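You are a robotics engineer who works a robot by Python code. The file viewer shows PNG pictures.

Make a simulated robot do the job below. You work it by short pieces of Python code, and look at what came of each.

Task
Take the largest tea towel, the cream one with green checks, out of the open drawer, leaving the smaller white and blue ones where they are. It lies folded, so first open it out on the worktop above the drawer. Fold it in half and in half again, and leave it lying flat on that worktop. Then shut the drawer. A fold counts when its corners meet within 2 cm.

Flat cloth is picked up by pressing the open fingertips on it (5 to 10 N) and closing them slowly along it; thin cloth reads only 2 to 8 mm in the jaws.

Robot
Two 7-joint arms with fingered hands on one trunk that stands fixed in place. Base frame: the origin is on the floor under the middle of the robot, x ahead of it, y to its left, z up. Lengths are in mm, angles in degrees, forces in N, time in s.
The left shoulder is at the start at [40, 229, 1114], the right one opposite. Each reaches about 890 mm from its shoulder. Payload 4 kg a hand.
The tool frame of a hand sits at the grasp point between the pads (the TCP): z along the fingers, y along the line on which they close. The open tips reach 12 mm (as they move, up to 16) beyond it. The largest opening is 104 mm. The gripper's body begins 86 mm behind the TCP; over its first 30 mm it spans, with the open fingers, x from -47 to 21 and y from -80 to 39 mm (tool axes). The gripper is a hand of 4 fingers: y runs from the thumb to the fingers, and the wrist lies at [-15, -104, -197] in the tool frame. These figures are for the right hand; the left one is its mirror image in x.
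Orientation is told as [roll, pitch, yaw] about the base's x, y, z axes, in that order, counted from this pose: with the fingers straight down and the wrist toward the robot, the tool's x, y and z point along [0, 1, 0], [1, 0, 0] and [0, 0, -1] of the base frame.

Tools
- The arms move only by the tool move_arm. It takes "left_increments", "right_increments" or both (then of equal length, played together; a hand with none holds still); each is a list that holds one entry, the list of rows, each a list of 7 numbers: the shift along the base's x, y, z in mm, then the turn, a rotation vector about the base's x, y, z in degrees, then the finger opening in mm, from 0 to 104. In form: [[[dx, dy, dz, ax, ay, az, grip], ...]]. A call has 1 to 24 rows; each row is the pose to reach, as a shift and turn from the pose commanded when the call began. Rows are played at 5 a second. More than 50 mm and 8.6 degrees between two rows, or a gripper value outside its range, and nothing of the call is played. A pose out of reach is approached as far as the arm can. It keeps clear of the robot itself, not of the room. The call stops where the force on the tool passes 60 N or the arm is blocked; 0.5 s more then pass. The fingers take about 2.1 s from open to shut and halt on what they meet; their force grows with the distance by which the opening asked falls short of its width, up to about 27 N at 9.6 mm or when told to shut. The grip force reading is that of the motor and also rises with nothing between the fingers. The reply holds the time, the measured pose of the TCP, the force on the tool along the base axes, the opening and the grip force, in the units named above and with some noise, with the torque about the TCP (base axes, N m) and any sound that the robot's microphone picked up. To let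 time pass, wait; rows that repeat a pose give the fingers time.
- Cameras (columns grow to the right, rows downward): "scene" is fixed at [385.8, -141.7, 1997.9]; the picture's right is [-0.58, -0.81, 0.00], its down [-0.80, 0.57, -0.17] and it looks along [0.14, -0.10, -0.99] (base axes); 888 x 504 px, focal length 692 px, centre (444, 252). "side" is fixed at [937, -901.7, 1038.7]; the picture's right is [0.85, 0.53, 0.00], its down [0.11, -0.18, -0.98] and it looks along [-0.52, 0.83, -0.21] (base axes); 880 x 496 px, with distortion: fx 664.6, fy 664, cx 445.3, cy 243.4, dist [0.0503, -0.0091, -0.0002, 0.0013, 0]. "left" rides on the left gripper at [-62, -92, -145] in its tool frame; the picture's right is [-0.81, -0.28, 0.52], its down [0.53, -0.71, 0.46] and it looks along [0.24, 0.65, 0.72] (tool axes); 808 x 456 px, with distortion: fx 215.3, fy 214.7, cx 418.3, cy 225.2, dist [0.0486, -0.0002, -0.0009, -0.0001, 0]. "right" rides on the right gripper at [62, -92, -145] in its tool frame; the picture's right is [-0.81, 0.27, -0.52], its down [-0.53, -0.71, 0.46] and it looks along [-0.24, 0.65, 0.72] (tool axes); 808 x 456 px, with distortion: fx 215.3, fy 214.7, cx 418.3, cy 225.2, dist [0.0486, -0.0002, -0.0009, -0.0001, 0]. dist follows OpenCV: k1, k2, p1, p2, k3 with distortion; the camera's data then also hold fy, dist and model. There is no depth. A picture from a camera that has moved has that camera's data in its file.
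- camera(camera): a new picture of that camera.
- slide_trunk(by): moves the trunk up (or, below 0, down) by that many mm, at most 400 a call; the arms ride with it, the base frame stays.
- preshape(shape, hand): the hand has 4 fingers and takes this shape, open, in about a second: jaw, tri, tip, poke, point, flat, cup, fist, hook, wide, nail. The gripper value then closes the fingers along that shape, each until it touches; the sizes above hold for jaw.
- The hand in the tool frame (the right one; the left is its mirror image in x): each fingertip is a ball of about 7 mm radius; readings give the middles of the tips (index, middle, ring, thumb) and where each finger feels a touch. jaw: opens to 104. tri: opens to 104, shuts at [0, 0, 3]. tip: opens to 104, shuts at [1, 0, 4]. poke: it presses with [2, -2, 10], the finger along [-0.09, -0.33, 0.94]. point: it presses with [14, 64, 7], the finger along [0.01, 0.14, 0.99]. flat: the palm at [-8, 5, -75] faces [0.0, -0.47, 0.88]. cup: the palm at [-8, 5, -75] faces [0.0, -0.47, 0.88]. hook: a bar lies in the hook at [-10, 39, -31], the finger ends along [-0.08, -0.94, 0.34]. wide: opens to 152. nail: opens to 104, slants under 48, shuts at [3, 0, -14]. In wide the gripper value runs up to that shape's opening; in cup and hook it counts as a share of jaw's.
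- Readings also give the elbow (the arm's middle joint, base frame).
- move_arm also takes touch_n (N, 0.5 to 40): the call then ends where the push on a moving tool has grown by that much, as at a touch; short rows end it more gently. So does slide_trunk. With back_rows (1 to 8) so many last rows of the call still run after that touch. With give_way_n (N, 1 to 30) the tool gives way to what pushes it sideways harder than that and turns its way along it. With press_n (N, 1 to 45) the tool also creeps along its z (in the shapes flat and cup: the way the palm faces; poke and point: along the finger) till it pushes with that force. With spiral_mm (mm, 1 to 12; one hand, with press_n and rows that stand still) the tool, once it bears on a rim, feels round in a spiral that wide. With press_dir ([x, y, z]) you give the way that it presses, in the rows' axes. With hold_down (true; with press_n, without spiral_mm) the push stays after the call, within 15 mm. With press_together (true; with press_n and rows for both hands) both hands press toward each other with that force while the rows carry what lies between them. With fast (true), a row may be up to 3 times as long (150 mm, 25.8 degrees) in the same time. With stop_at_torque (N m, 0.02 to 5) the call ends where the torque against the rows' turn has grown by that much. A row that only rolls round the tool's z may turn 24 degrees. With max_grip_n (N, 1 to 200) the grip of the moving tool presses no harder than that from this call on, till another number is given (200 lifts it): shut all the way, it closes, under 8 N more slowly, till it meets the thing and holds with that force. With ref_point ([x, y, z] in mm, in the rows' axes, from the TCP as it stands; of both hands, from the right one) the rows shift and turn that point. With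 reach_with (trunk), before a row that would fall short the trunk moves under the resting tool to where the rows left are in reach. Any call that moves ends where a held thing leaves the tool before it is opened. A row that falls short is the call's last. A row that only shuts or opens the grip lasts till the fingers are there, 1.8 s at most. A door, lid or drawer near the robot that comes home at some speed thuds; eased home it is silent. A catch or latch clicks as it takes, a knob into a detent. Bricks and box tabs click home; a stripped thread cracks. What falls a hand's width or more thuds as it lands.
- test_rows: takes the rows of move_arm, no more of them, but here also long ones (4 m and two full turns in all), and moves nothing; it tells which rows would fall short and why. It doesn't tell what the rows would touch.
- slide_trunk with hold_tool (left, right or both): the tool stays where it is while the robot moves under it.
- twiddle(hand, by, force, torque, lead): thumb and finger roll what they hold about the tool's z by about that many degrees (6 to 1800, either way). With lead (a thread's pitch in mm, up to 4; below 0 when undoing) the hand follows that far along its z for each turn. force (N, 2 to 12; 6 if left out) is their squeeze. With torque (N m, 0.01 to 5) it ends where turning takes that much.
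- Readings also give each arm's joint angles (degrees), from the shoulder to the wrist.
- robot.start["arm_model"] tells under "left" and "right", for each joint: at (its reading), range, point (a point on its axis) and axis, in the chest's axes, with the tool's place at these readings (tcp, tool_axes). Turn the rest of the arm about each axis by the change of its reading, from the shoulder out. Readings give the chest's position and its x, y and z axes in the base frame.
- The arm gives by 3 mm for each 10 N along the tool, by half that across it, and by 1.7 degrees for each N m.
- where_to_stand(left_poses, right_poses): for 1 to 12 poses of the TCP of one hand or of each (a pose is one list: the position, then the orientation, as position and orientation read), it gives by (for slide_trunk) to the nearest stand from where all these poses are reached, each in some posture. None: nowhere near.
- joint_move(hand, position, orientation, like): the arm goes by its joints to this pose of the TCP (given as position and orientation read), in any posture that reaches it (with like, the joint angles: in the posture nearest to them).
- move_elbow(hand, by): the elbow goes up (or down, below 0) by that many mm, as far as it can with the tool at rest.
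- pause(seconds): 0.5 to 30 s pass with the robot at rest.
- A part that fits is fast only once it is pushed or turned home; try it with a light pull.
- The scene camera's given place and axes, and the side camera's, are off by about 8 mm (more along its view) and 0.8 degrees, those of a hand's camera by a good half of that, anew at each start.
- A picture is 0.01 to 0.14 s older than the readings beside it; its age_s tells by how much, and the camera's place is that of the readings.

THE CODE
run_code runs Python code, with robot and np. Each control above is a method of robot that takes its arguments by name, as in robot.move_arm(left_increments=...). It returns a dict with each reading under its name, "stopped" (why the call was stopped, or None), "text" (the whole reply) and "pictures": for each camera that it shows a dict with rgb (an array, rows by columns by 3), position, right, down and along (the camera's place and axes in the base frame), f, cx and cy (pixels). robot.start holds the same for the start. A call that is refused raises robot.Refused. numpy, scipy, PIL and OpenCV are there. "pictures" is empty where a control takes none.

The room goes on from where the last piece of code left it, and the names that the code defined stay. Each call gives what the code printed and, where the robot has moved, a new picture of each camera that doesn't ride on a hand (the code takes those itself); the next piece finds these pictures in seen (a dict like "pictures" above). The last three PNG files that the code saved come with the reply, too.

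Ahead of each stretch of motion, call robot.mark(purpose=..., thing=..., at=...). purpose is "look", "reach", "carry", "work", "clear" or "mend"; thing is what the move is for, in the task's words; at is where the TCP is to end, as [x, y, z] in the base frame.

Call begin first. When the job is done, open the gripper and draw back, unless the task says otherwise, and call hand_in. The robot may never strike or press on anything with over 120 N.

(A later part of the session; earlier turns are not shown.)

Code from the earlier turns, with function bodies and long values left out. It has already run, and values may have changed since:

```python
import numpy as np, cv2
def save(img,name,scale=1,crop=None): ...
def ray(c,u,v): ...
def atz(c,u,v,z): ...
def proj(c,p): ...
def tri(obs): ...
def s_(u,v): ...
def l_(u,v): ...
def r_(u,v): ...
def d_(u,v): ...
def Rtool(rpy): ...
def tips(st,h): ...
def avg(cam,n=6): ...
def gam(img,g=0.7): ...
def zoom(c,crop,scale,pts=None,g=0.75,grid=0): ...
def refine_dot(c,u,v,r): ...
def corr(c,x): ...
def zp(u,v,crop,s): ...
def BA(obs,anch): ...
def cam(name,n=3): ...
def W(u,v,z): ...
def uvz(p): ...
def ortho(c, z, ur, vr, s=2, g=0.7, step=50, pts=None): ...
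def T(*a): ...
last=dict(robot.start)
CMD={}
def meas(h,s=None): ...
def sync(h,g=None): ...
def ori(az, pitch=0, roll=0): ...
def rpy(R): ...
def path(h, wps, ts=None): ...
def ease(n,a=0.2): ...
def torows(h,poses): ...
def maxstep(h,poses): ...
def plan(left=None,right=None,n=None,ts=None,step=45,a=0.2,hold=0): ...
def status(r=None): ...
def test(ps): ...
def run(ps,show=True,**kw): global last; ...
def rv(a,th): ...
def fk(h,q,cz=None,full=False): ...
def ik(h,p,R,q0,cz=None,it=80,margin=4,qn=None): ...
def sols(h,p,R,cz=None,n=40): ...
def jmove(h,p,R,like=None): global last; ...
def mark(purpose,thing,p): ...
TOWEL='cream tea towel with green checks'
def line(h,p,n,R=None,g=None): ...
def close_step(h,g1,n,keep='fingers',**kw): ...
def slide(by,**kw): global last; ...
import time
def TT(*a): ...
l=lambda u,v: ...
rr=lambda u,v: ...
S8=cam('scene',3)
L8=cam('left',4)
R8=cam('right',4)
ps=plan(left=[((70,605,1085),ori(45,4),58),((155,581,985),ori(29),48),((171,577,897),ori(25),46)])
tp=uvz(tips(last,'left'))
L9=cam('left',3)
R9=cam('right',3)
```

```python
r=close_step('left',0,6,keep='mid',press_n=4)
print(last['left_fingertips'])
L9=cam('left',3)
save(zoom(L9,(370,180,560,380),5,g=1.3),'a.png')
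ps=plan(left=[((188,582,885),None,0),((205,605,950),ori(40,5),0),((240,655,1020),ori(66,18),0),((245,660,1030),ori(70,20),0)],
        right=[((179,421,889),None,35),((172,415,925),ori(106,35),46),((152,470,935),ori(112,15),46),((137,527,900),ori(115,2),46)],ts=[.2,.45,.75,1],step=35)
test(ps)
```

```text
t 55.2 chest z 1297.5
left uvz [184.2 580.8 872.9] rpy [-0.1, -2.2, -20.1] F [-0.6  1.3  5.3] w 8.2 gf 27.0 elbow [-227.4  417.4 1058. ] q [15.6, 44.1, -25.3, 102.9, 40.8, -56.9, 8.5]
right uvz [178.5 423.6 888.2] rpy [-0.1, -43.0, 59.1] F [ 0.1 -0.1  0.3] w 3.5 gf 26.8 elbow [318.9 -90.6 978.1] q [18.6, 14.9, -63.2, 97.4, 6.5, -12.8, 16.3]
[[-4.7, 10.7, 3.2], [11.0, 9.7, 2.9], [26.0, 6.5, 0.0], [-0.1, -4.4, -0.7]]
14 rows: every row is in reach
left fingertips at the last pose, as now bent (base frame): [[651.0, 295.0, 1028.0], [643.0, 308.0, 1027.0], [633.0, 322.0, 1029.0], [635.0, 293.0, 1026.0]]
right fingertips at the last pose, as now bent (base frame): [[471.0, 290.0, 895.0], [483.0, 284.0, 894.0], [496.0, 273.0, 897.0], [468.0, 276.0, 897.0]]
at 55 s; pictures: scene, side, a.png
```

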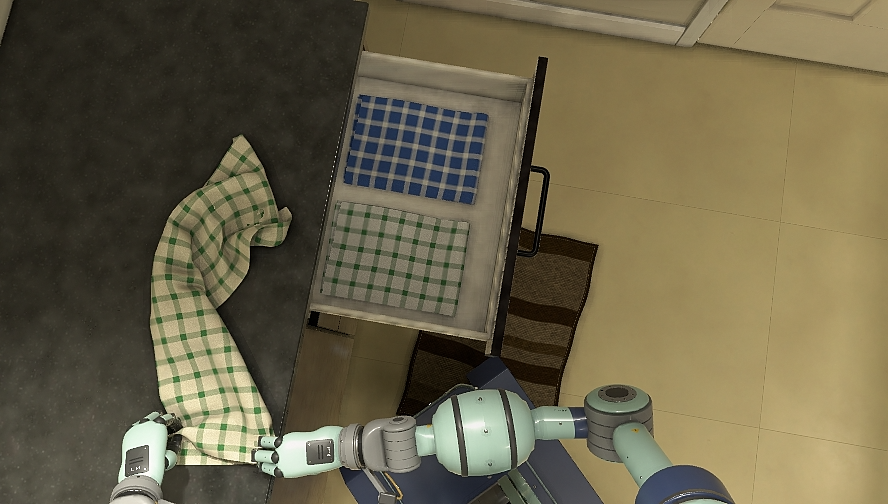

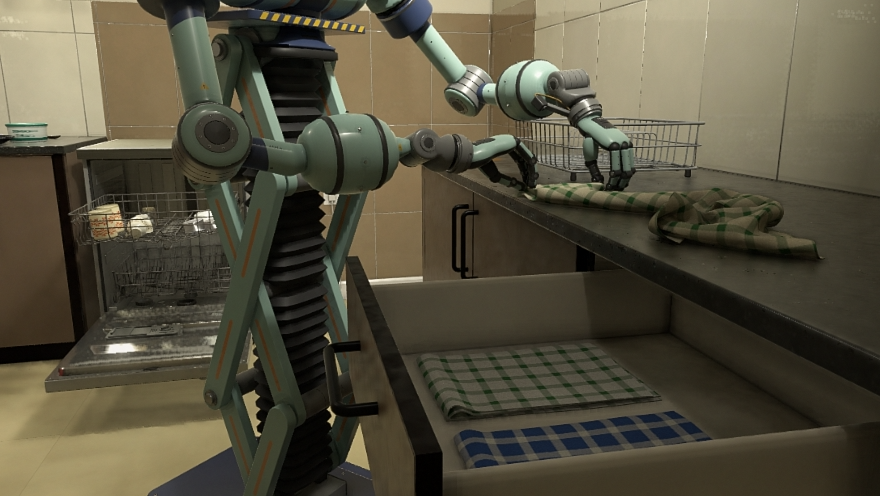

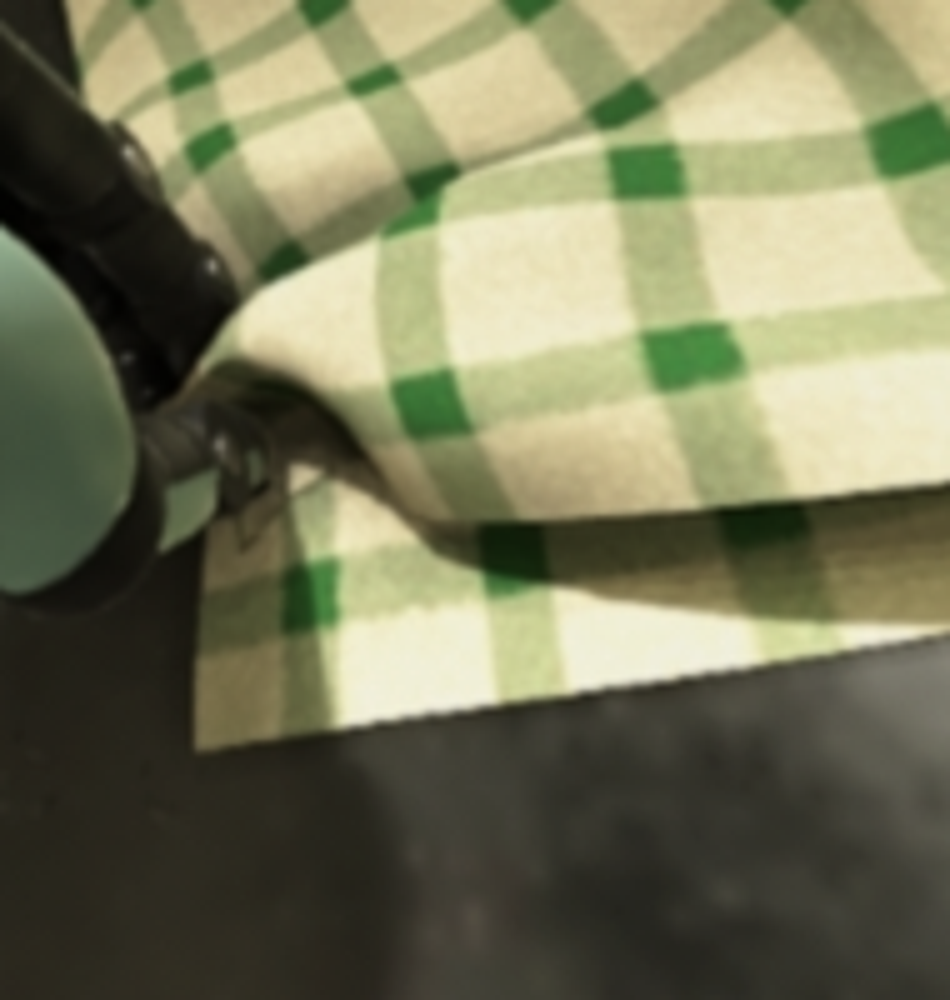

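```python
S9=cam('scene',3);D9=cam('side',4);R9=cam('right',3)
tp=uvz(tips(last,'left'));print(tp)
save(np.hstack([ortho(L9,862,(80,280),(440,660),4,step=20,pts=tp,g=1.2),ortho(S9,862,(80,280),(440,660),4,step=20,g=1.2)]),'a.png')
save(zoom(D9,(560,150,660,215),12,g=0.7),'b.png')
print(uvz(atz(L9,*zp(196,750,(370,180),5),861)))
save(zoom(S9,(210,170,300,260),10),'c.png')
```

```text
[[196.  581.1 870.1]
 [188.6 594.9 870.4]
 [179.3 607.2 873.1]
 [180.3 578.9 873.4]]
[136.1 584.6 861. ]
at 55 s; pictures: a.png, b.png, c.png
```

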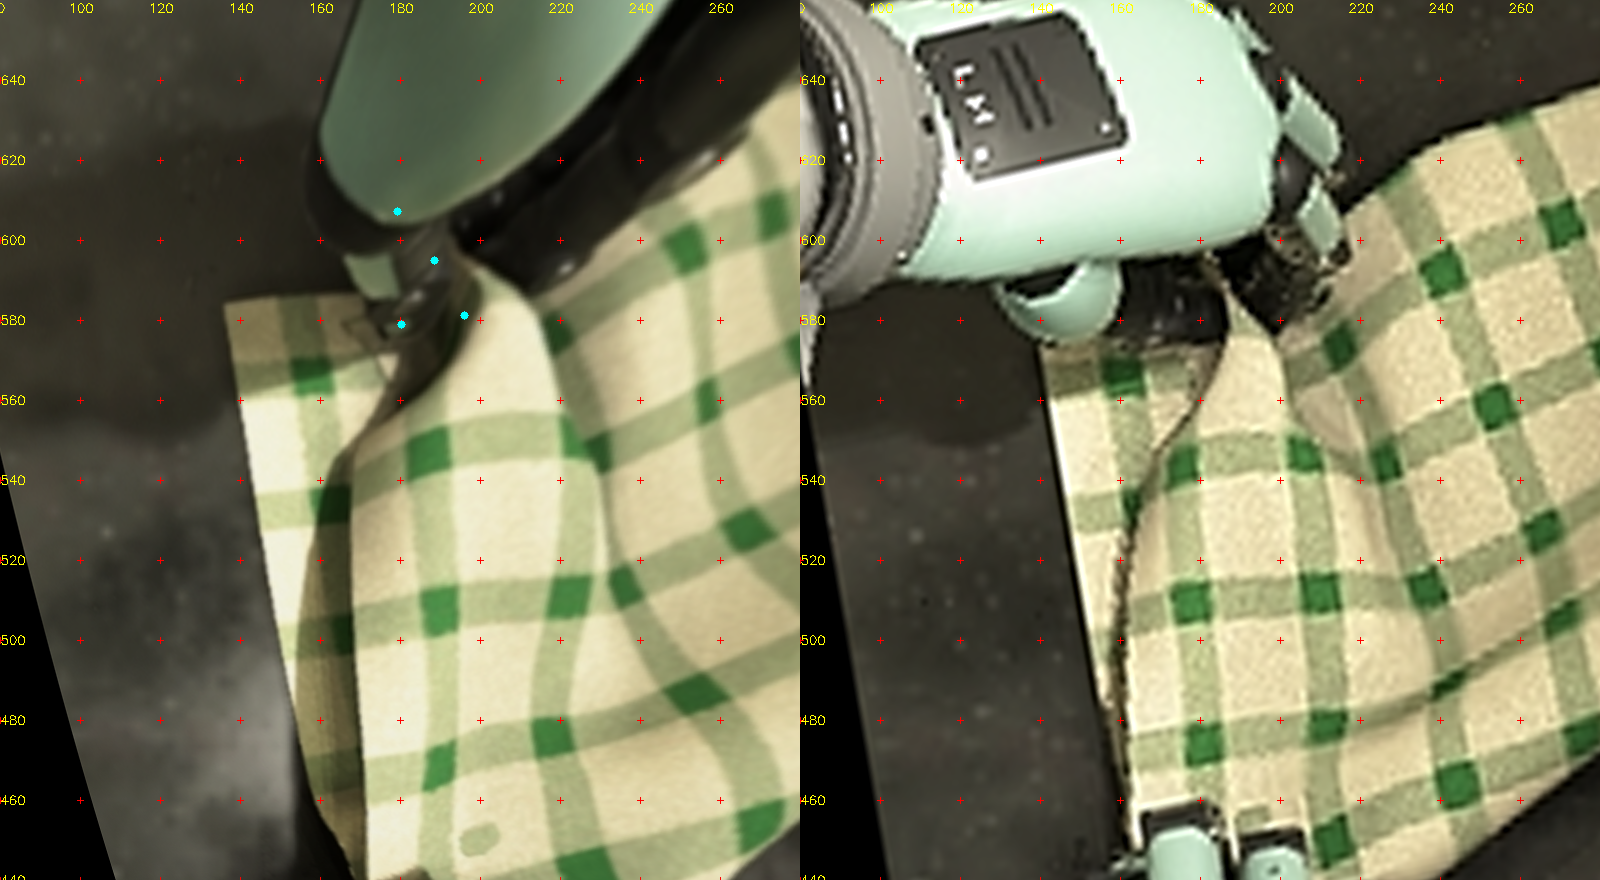

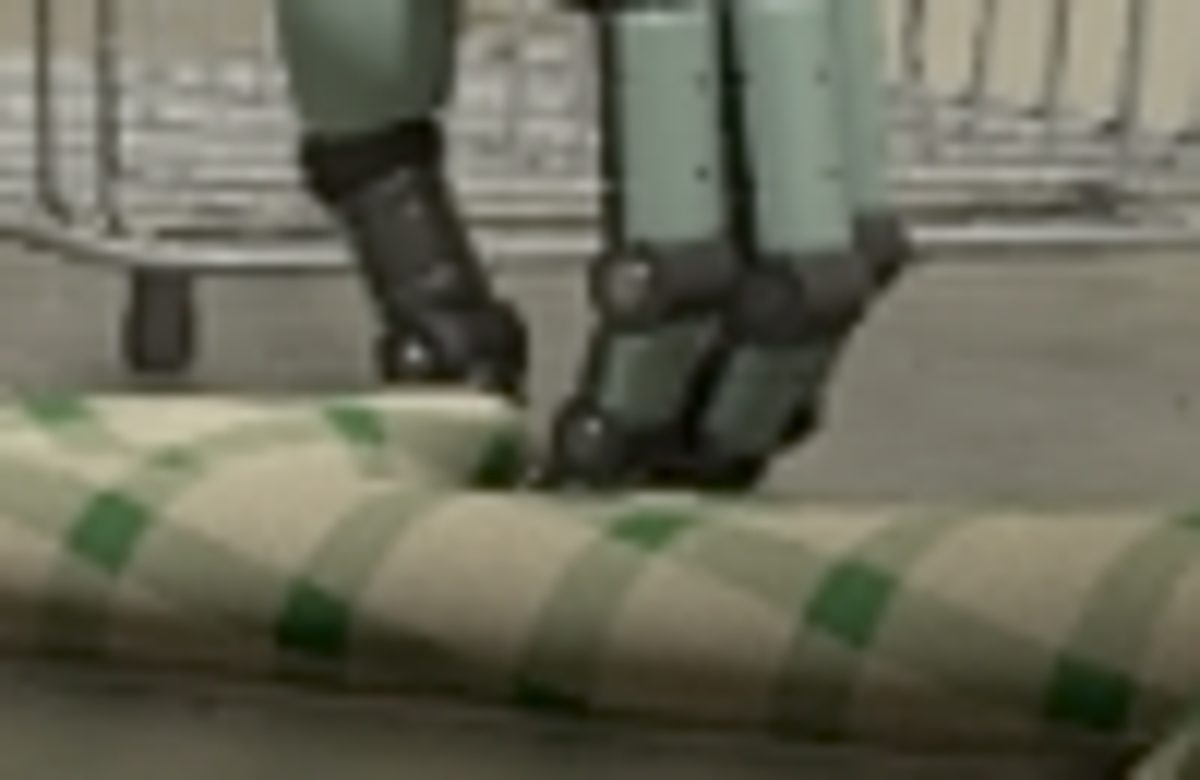

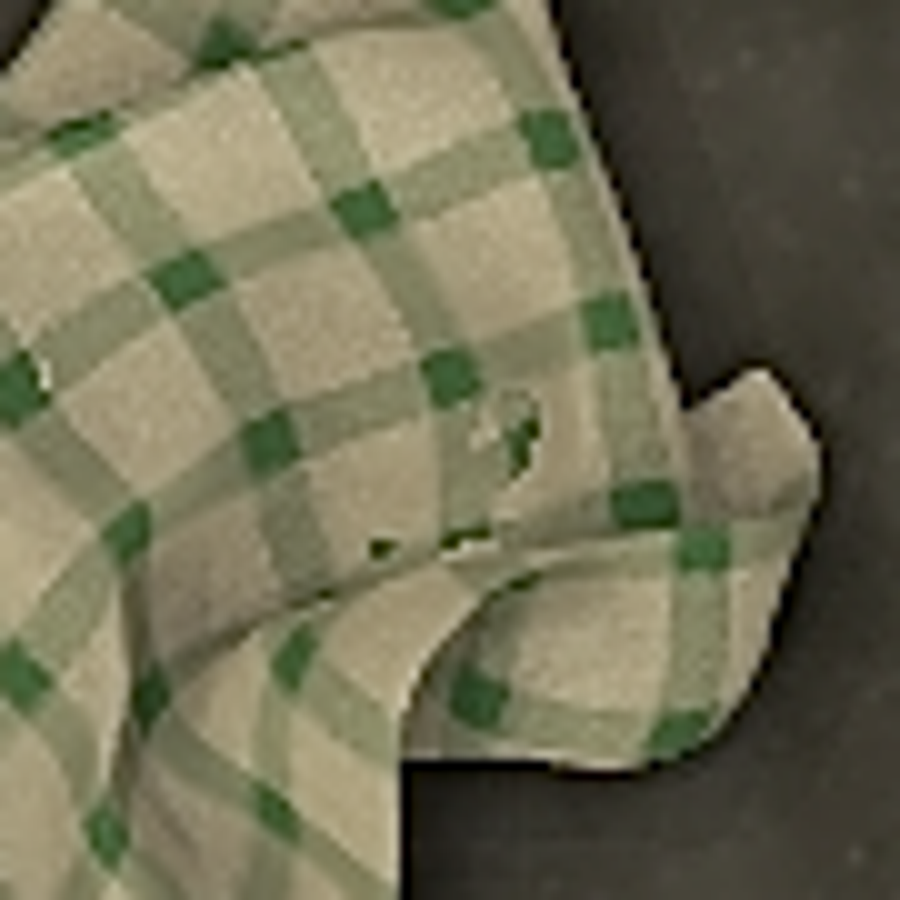

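```python
mark('mend','separate the two corners of the tea towel',(160,570,874))
CMD['left'][2]=8
r=close_step('left',48,6,keep='fingers',press_n=3)
L9=cam('left',3)
tp=uvz(tips(last,'left'));print(tp)
save(ortho(L9,862,(80,280),(440,660),4.5,step=20,pts=tp,g=1.2),'a.png')
```

```text
t 57.0 chest z 1297.5
left uvz [168.1 571.5 874.6] rpy [0.0, -1.9, -20.0] F [1.1 0.3 8.2] w 53.8 gf 1.6 elbow [-244.3  417.8 1064.3] q [12.4, 46.3, -24.1, 106.1, 41.0, -56.6, 9.8]
right uvz [178.6 423.4 888.2] rpy [0.0, -43.0, 59.1] F [0.1 0.6 0. ] w 3.5 gf 27.1 elbow [318.9 -90.6 978.1] q [18.6, 14.9, -63.2, 97.4, 6.5, -12.8, 16.3]
[[198.2 579.2 871.5]
 [190.3 594.8 871.8]
 [184.9 609.3 876. ]
 [133.7 555.3 871.9]]
at 58 s; pictures: scene, side, a.png
```

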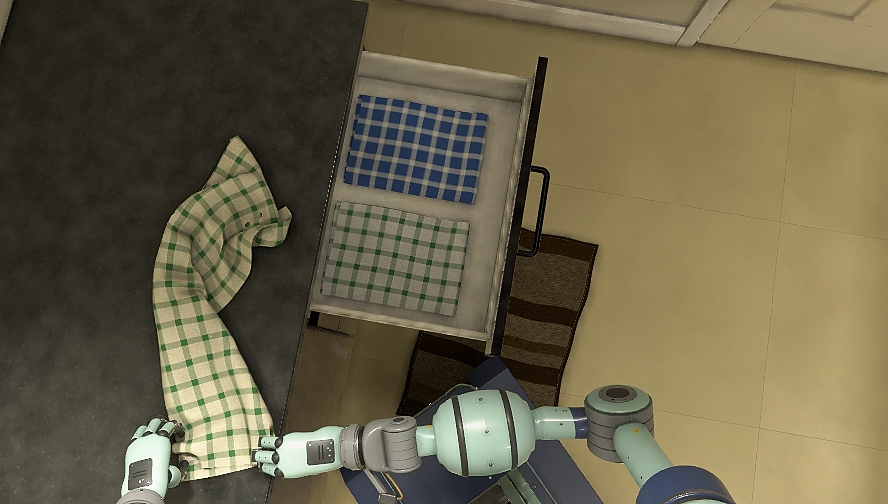

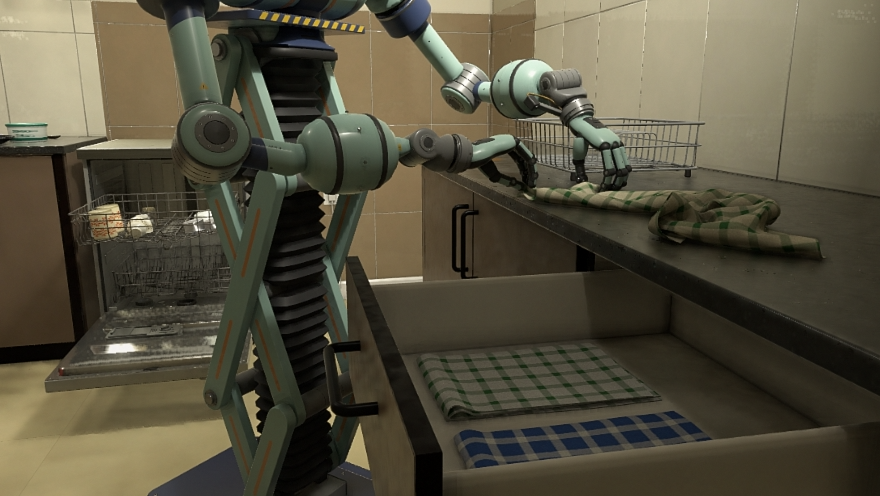

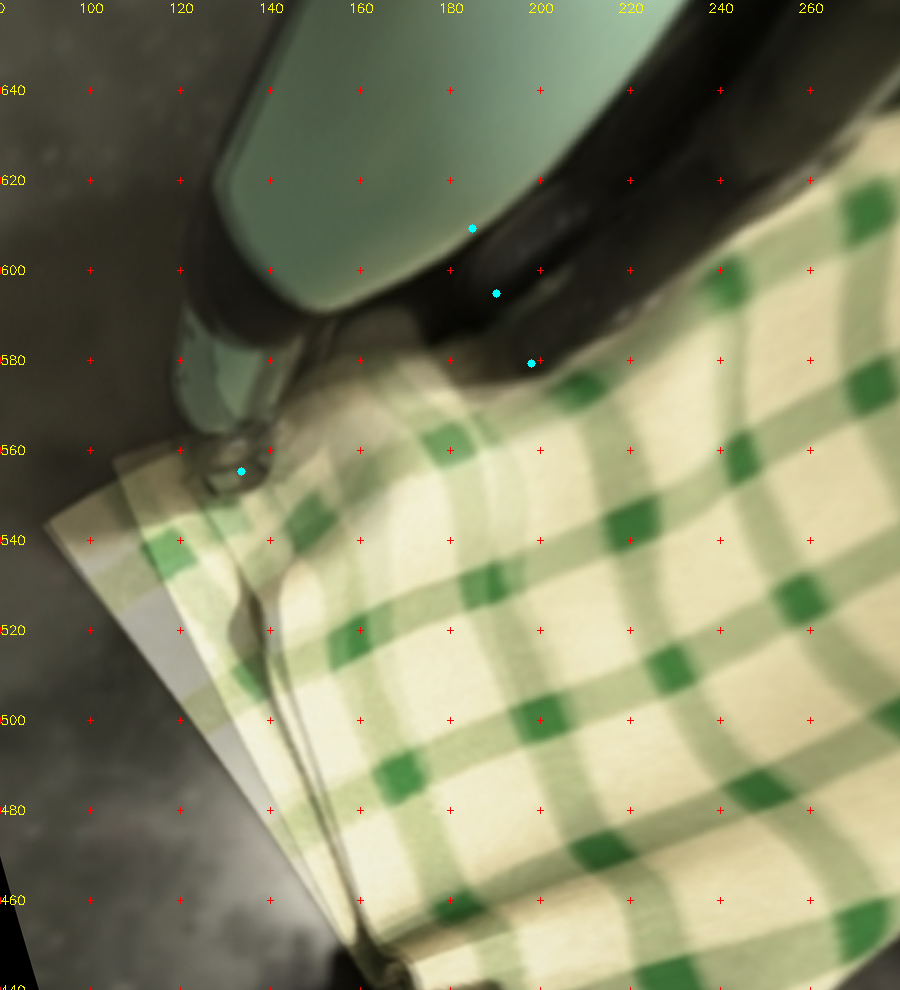

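```python
L9=cam('left',2)
save(ortho(L9,862,(60,280),(440,660),4.5,step=20,g=1.2),'a.png');save(zoom(L9,(370,180,560,420),5,g=1.3),'b.png')
```

```text
at 58 s; pictures: a.png, b.png
```

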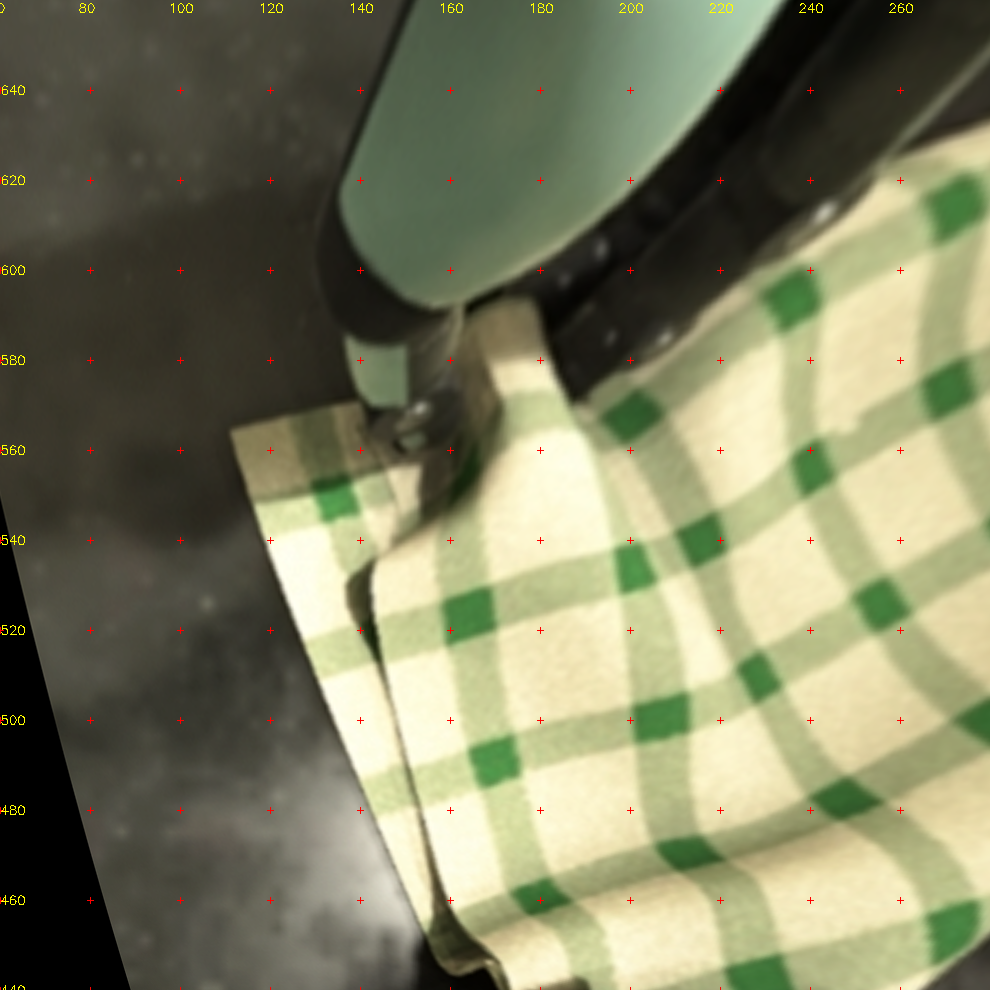

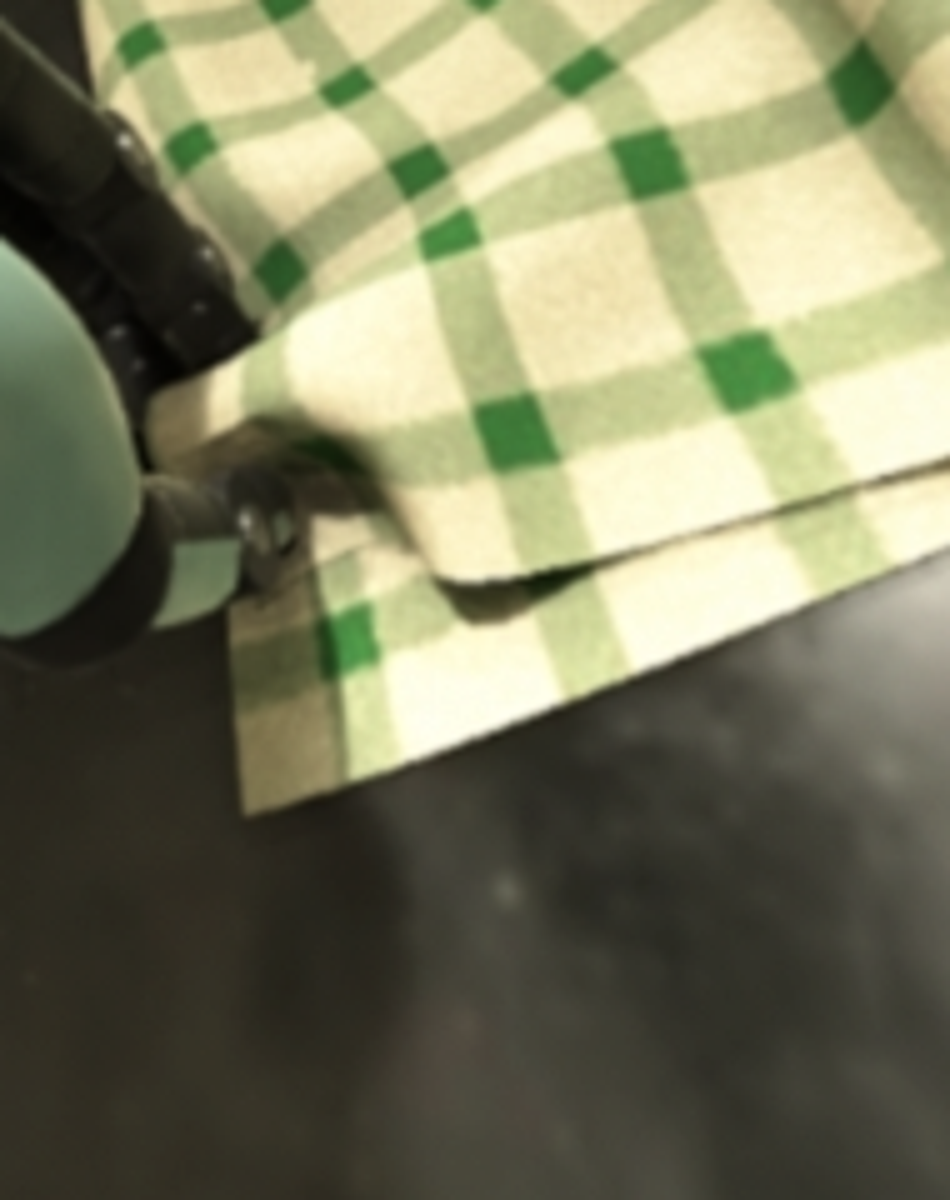

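```python
print(last['text'][:900])
print(CMD['left'])
t=robot.test_rows(left_increments=[[[0,0,0,0,0,0,48]]]);print(t['text']);print(t.keys())
```

```text
time_s: 57.0
left_position: [522.0, 287.1, 874.6]
left_orientation: [0.0, -1.9, -20.0]
left_wrist_force: [1.0, -0.6, 8.2]
left_wrist_torque: [0.1, 0.25, 0.04]
left_gripper_width: 53.8
left_grasp_force: 1.6
left_shape: jaw
left_fingertips: [[-5.7, 30.4, 4.1], [11.8, 29.8, 3.8], [27.2, 31.1, -0.4], [-0.3, -38.1, 1.4]]
left_joint angles: [12.4, 46.3, -24.1, 106.1, 41.0, -56.6, 9.8]
left_elbow: [121.0, 468.6, 1064.3]
right_position: [425.1, 174.6, 888.2]
right_orientation: [0.0, -43.0, 59.1]
right_wrist_force: [0.5, 0.4, 0.0]
right_wrist_torque: [0.03, 0.0, 0.02]
right_gripper_width: 3.5
right_grasp_force: 27.1
right_shape: jaw
right_fingertips: [[1.8, 11.8, 3.4], [-10.2, 9.9, 4.2], [-26.9, 4.2, 1.8], [-0.7, -3.7, 0.2]]
right_joint angles: [18.6, 14.9, -63.2, 97.4, 6.5, -12.8, 16.3]
right_elbow: [162.5, -289.0, 978.1]
left joints allow a turn about the tool's z of: [180.0, -120.0]
trunk trav
[array([522. , 287.1, 874.6]), array([[ 0.34202014,  0.93917599,  0.03115568],
       [ 0.93969262, -0.34183211, -0.01133974],
       [ 0.        ,  0.03315518, -0.99945022]]), np.float64(48.0)]
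every row is in reach
left fingertips at the last pose, as now bent (base frame): [[532.0, 279.0, 867.0], [540.0, 293.0, 866.0], [541.0, 310.0, 870.0], [506.0, 293.0, 868.0]]
dict_keys(['stopped', 'text', 'every row is in reach', 'left fingertips at the last pose, as now bent (base frame)', 'pictures'])
at 58 s; pictures: scene, side
```

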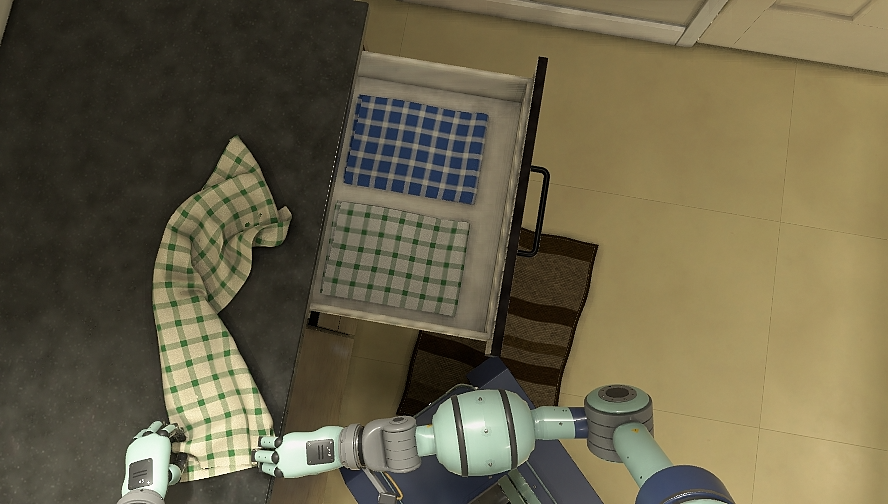

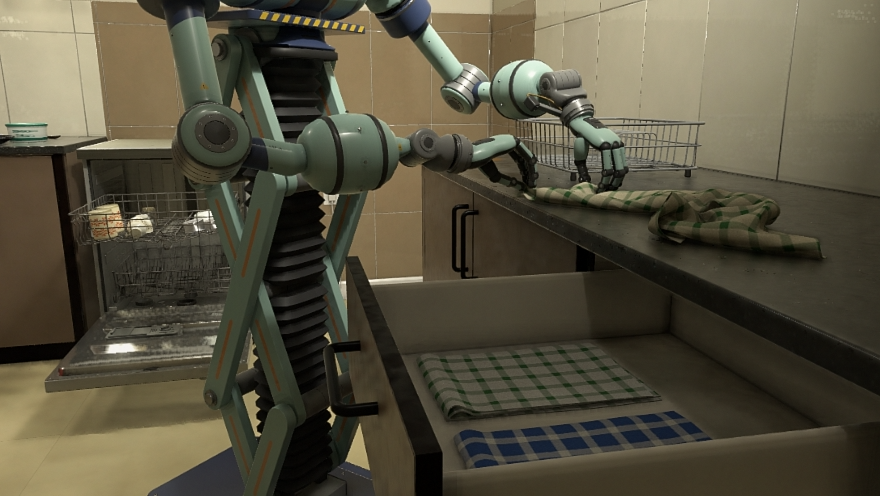

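```python
last=robot.pause(seconds=0.5);print(last['text'][:520]);print(last['text'][-400:])
```

```text
time_s: 58.7
left_position: [521.6, 287.1, 874.1]
left_orientation: [-0.2, -2.2, -19.9]
left_wrist_force: [1.2, -0.3, 7.7]
left_mean force: [0.88, 0.33, 7.15]
left_wrist_torque: [0.06, 0.05, 0.01]
left_gripper_width: 19.9
left_grasp_force: 0.4
left_shape: jaw
left_fingertips: [[-6.8, 14.0, 2.8], [10.2, 13.6, 3.0], [27.0, 8.5, 0.2], [-0.3, -16.7, 2.0]]
left_joint angles: [12.2, 46.4, -23.9, 106.1, 40.9, -56.2, 9.8]
left_elbow: [117.7, 469.5, 1058.7]
right_position: [425.0, 174.7, 888.2]
right_orientation: [0.0, -43.
5
right_grasp_force: 27.4
right_shape: jaw
right_fingertips: [[1.8, 11.8, 3.4], [-10.2, 9.9, 4.2], [-26.9, 4.2, 1.8], [-0.7, -3.7, 0.2]]
right_joint angles: [18.6, 14.9, -63.2, 97.4, 6.5, -12.8, 16.3]
right_elbow: [162.4, -292.1, 978.2]
trunk travel left (down, up): [-502.0, 5.0]
chest position: [16.9, 1.6, 1297.5]
chest axes: [[0.9999, 0.0, -0.0128], [0.0, 1.0, 0.0003], [0.0128, -0.0003, 0.9999]]
at 59 s; pictures: scene, side
```

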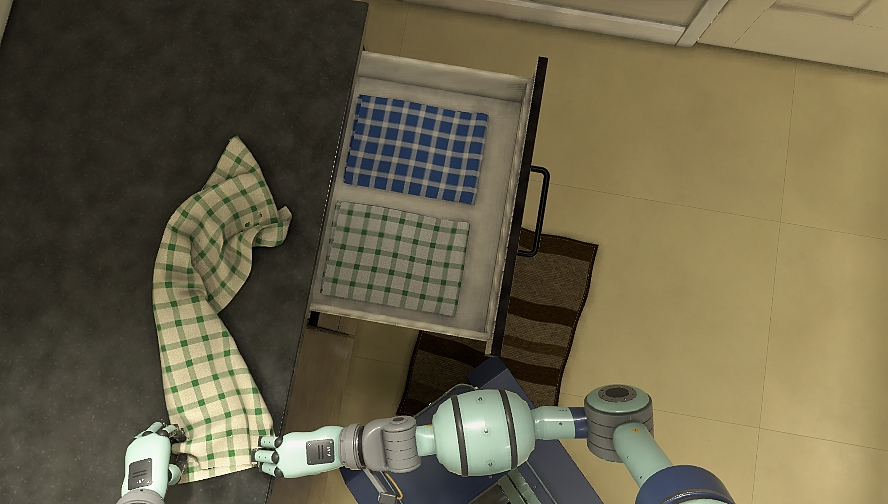

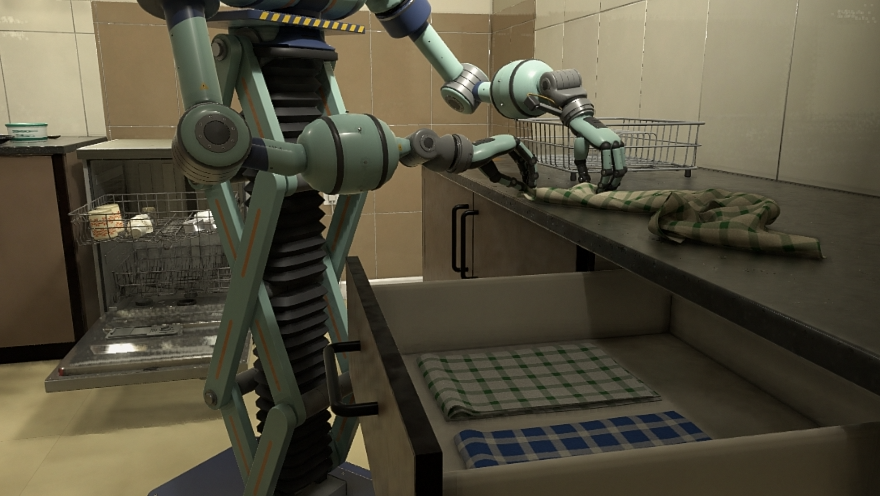

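```python
sync('left',20);CMD['left'][0]=CMD['left'][0]-[0,0,2]
r=run(plan(left=[((167,571,890),None,26),((150,563,900),None,20),((133,556,897),ori(27,2),18)],n=6))
time.sleep(0.5)
L9=cam('left',2)
tp=uvz(tips(last,'left'));print(tp)
save(ortho(L9,862,(60,280),(440,660),4.5,step=20,g=1.2,pts=tp),'a.png');save(zoom(L9,(370,180,560,420),5,g=1.3),'b.png')
```

```text
t 60.4 chest z 1297.5
left uvz [132.3 555.8 895.1] rpy [0.0, -1.8, -17.7] F [-0.1 -0.1 -0.4] w 19.1 gf 0.0 elbow [-287.1  413.2 1077.5] q [5.0, 51.9, -19.1, 115.2, 40.2, -57.6, 16.1]
right uvz [178.5 423.8 888. ] rpy [0.0, -43.0, 59.1] F [ 0.4 -0.   0.7] w 3.5 gf 27.0 elbow [319.3 -93.2 978.1] q [18.6, 14.9, -63.2, 97.4, 6.5, -12.8, 16.4]
[[149.  557.8 891.4]
 [142.5 572.9 891.1]
 [134.4 587.2 896. ]
 [117.1 548.3 891.9]]
at 60 s; pictures: scene, side, a.png, b.png
```

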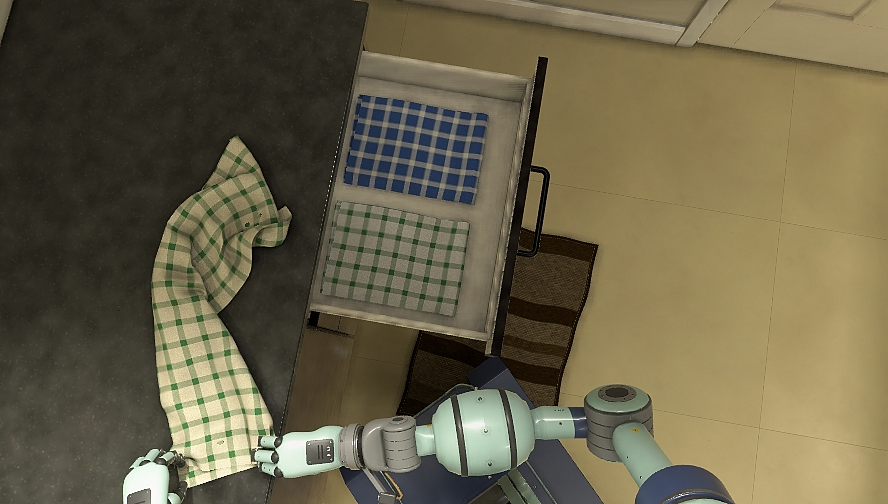

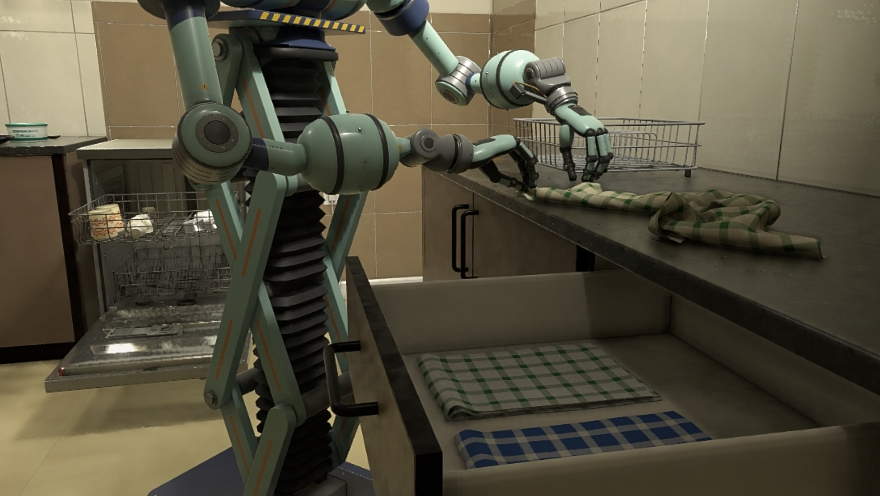

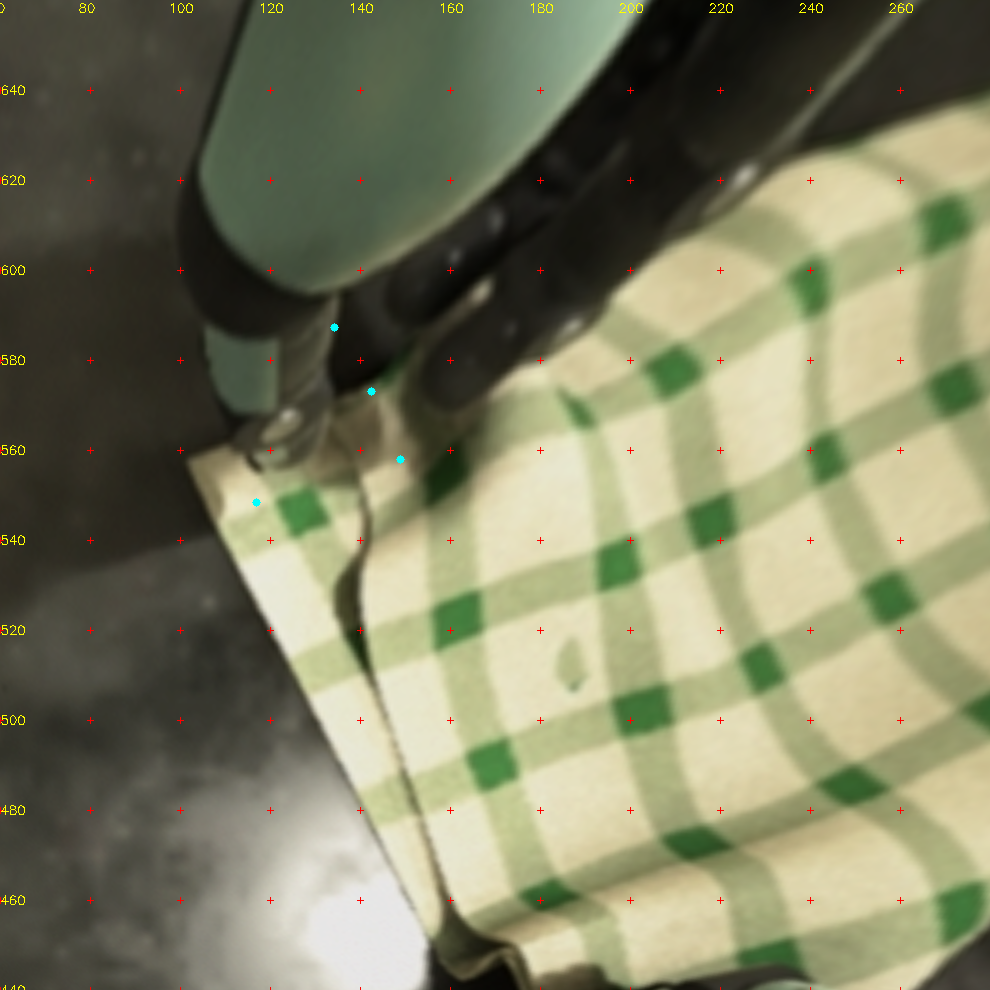

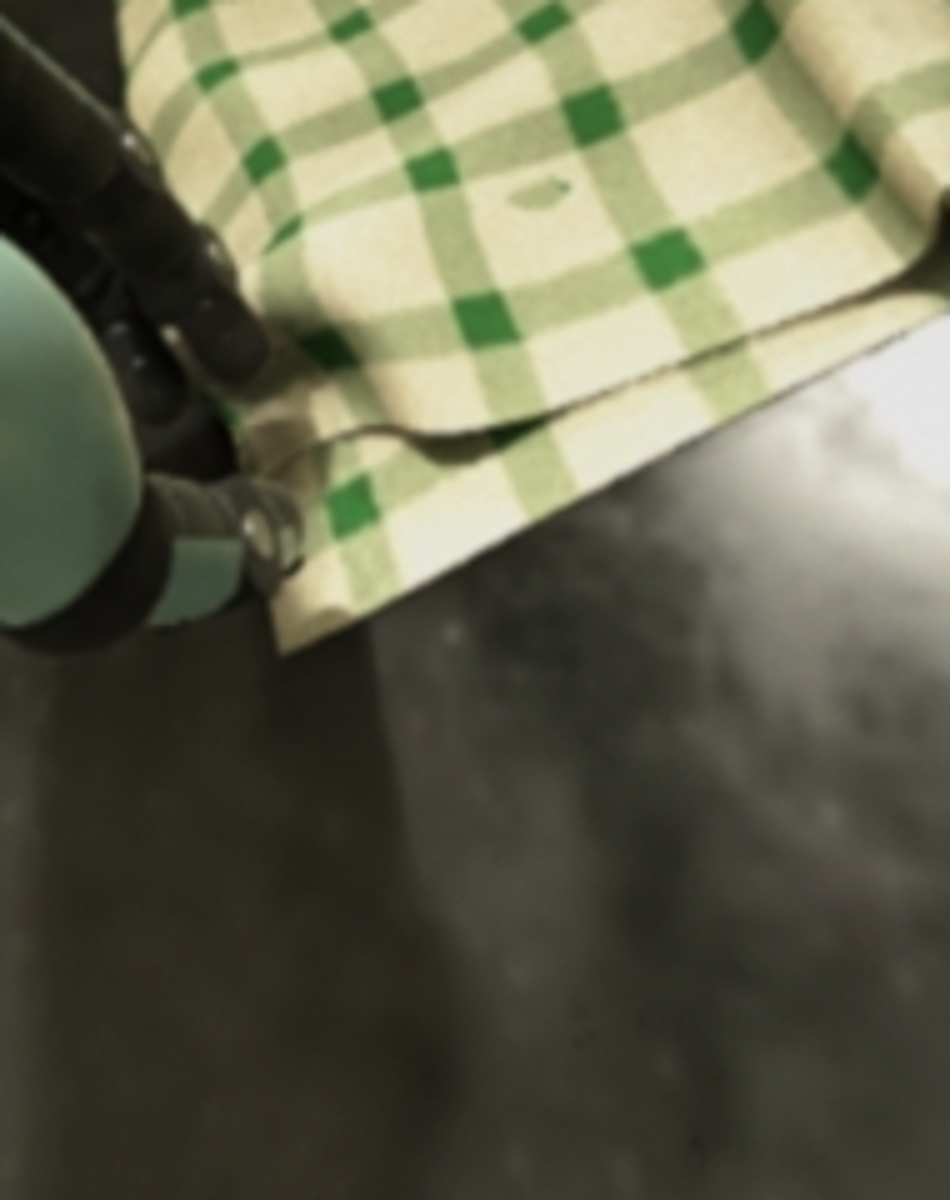

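```python
mark('mend','separate the two corners of the tea towel',(160,568,876))
r=run(plan(left=[((134,555,882),None,None),((134,555,868),None,None)],n=13,ts=[3/13,1],a=0),touch_n=3)
zt=uvz(meas('left')[0])[2];print(zt)
p,R,g0=CMD['left'];y=R[:,1].copy();y[2]=0
poses=[(p-[0,0,1.3],R,18)]+[(p+y*.5*(g-18)-[0,0,1.3],R,g) for g in np.linspace(18,82,9)[1:]]
poses+=[(poses[-1][0]+[0,0,0],R,82),(poses[-1][0]+[0,0,8],R,82),(poses[-1][0]+[0,0,14],R,82)]
r=run({'left':poses})
time.sleep(0.5)
L9=cam('left',2)
tp=uvz(tips(last,'left'));print(tp)
save(ortho(L9,862,(60,280),(440,660),4.5,step=20,g=1.2,pts=tp),'a.png');save(zoom(L9,(370,150,600,420),4.5,g=1.3),'b.png')
```

```text
STOPPED stopped in row 8 (left hand): the force on the tool changed by as much as was asked; the commanded pose now lies on the row's line, as far along as the tool got
t 62.6 chest z 1295.9
left uvz [132.7 553.8 874. ] rpy [0.0, -1.9, -17.9] F [-0.3 -0.1  0.2] w 19.1 gf 0.0 elbow [-284.5  408.6 1072.1] q [4.2, 50.4, -20.2, 112.9, 38.6, -55.3, 15.2]
right uvz [179.7 422.3 888.6] rpy [0.0, -43.0, 59.1] F [ 0.2 -0.1  0.4] w 3.5 gf 26.7 elbow [320.1 -93.8 978.3] q [18.6, 15.0, -63.2, 97.6, 6.5, -12.9, 16.4]
874.0
t 65.7 chest z 1296.0
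left uvz [160.7 570.4 887.7] rpy [0.1, -1.9, -17.9] F [ 0.1 -0.2  0.4] w 80.5 gf 0.1 elbow [-255.3  418.4 1062.4] q [11.2, 47.4, -22.5, 109.5, 39.4, -58.7, 13.7]
right uvz [180.2 422.5 888.8] rpy [0.0, -43.0, 59.1] F [-0.2  0.4  0. ] w 3.5 gf 27.2 elbow [320.6 -91.1 979.9] q [18.7, 15.0, -63.2, 97.6, 6.6, -12.9, 16.4]
[[206.3 587.1 885.6]
 [198.7 602.  886. ]
 [192.2 617.9 888.4]
 [115.8 548.2 883.4]]
at 66 s; pictures: scene, side, a.png, b.png
```

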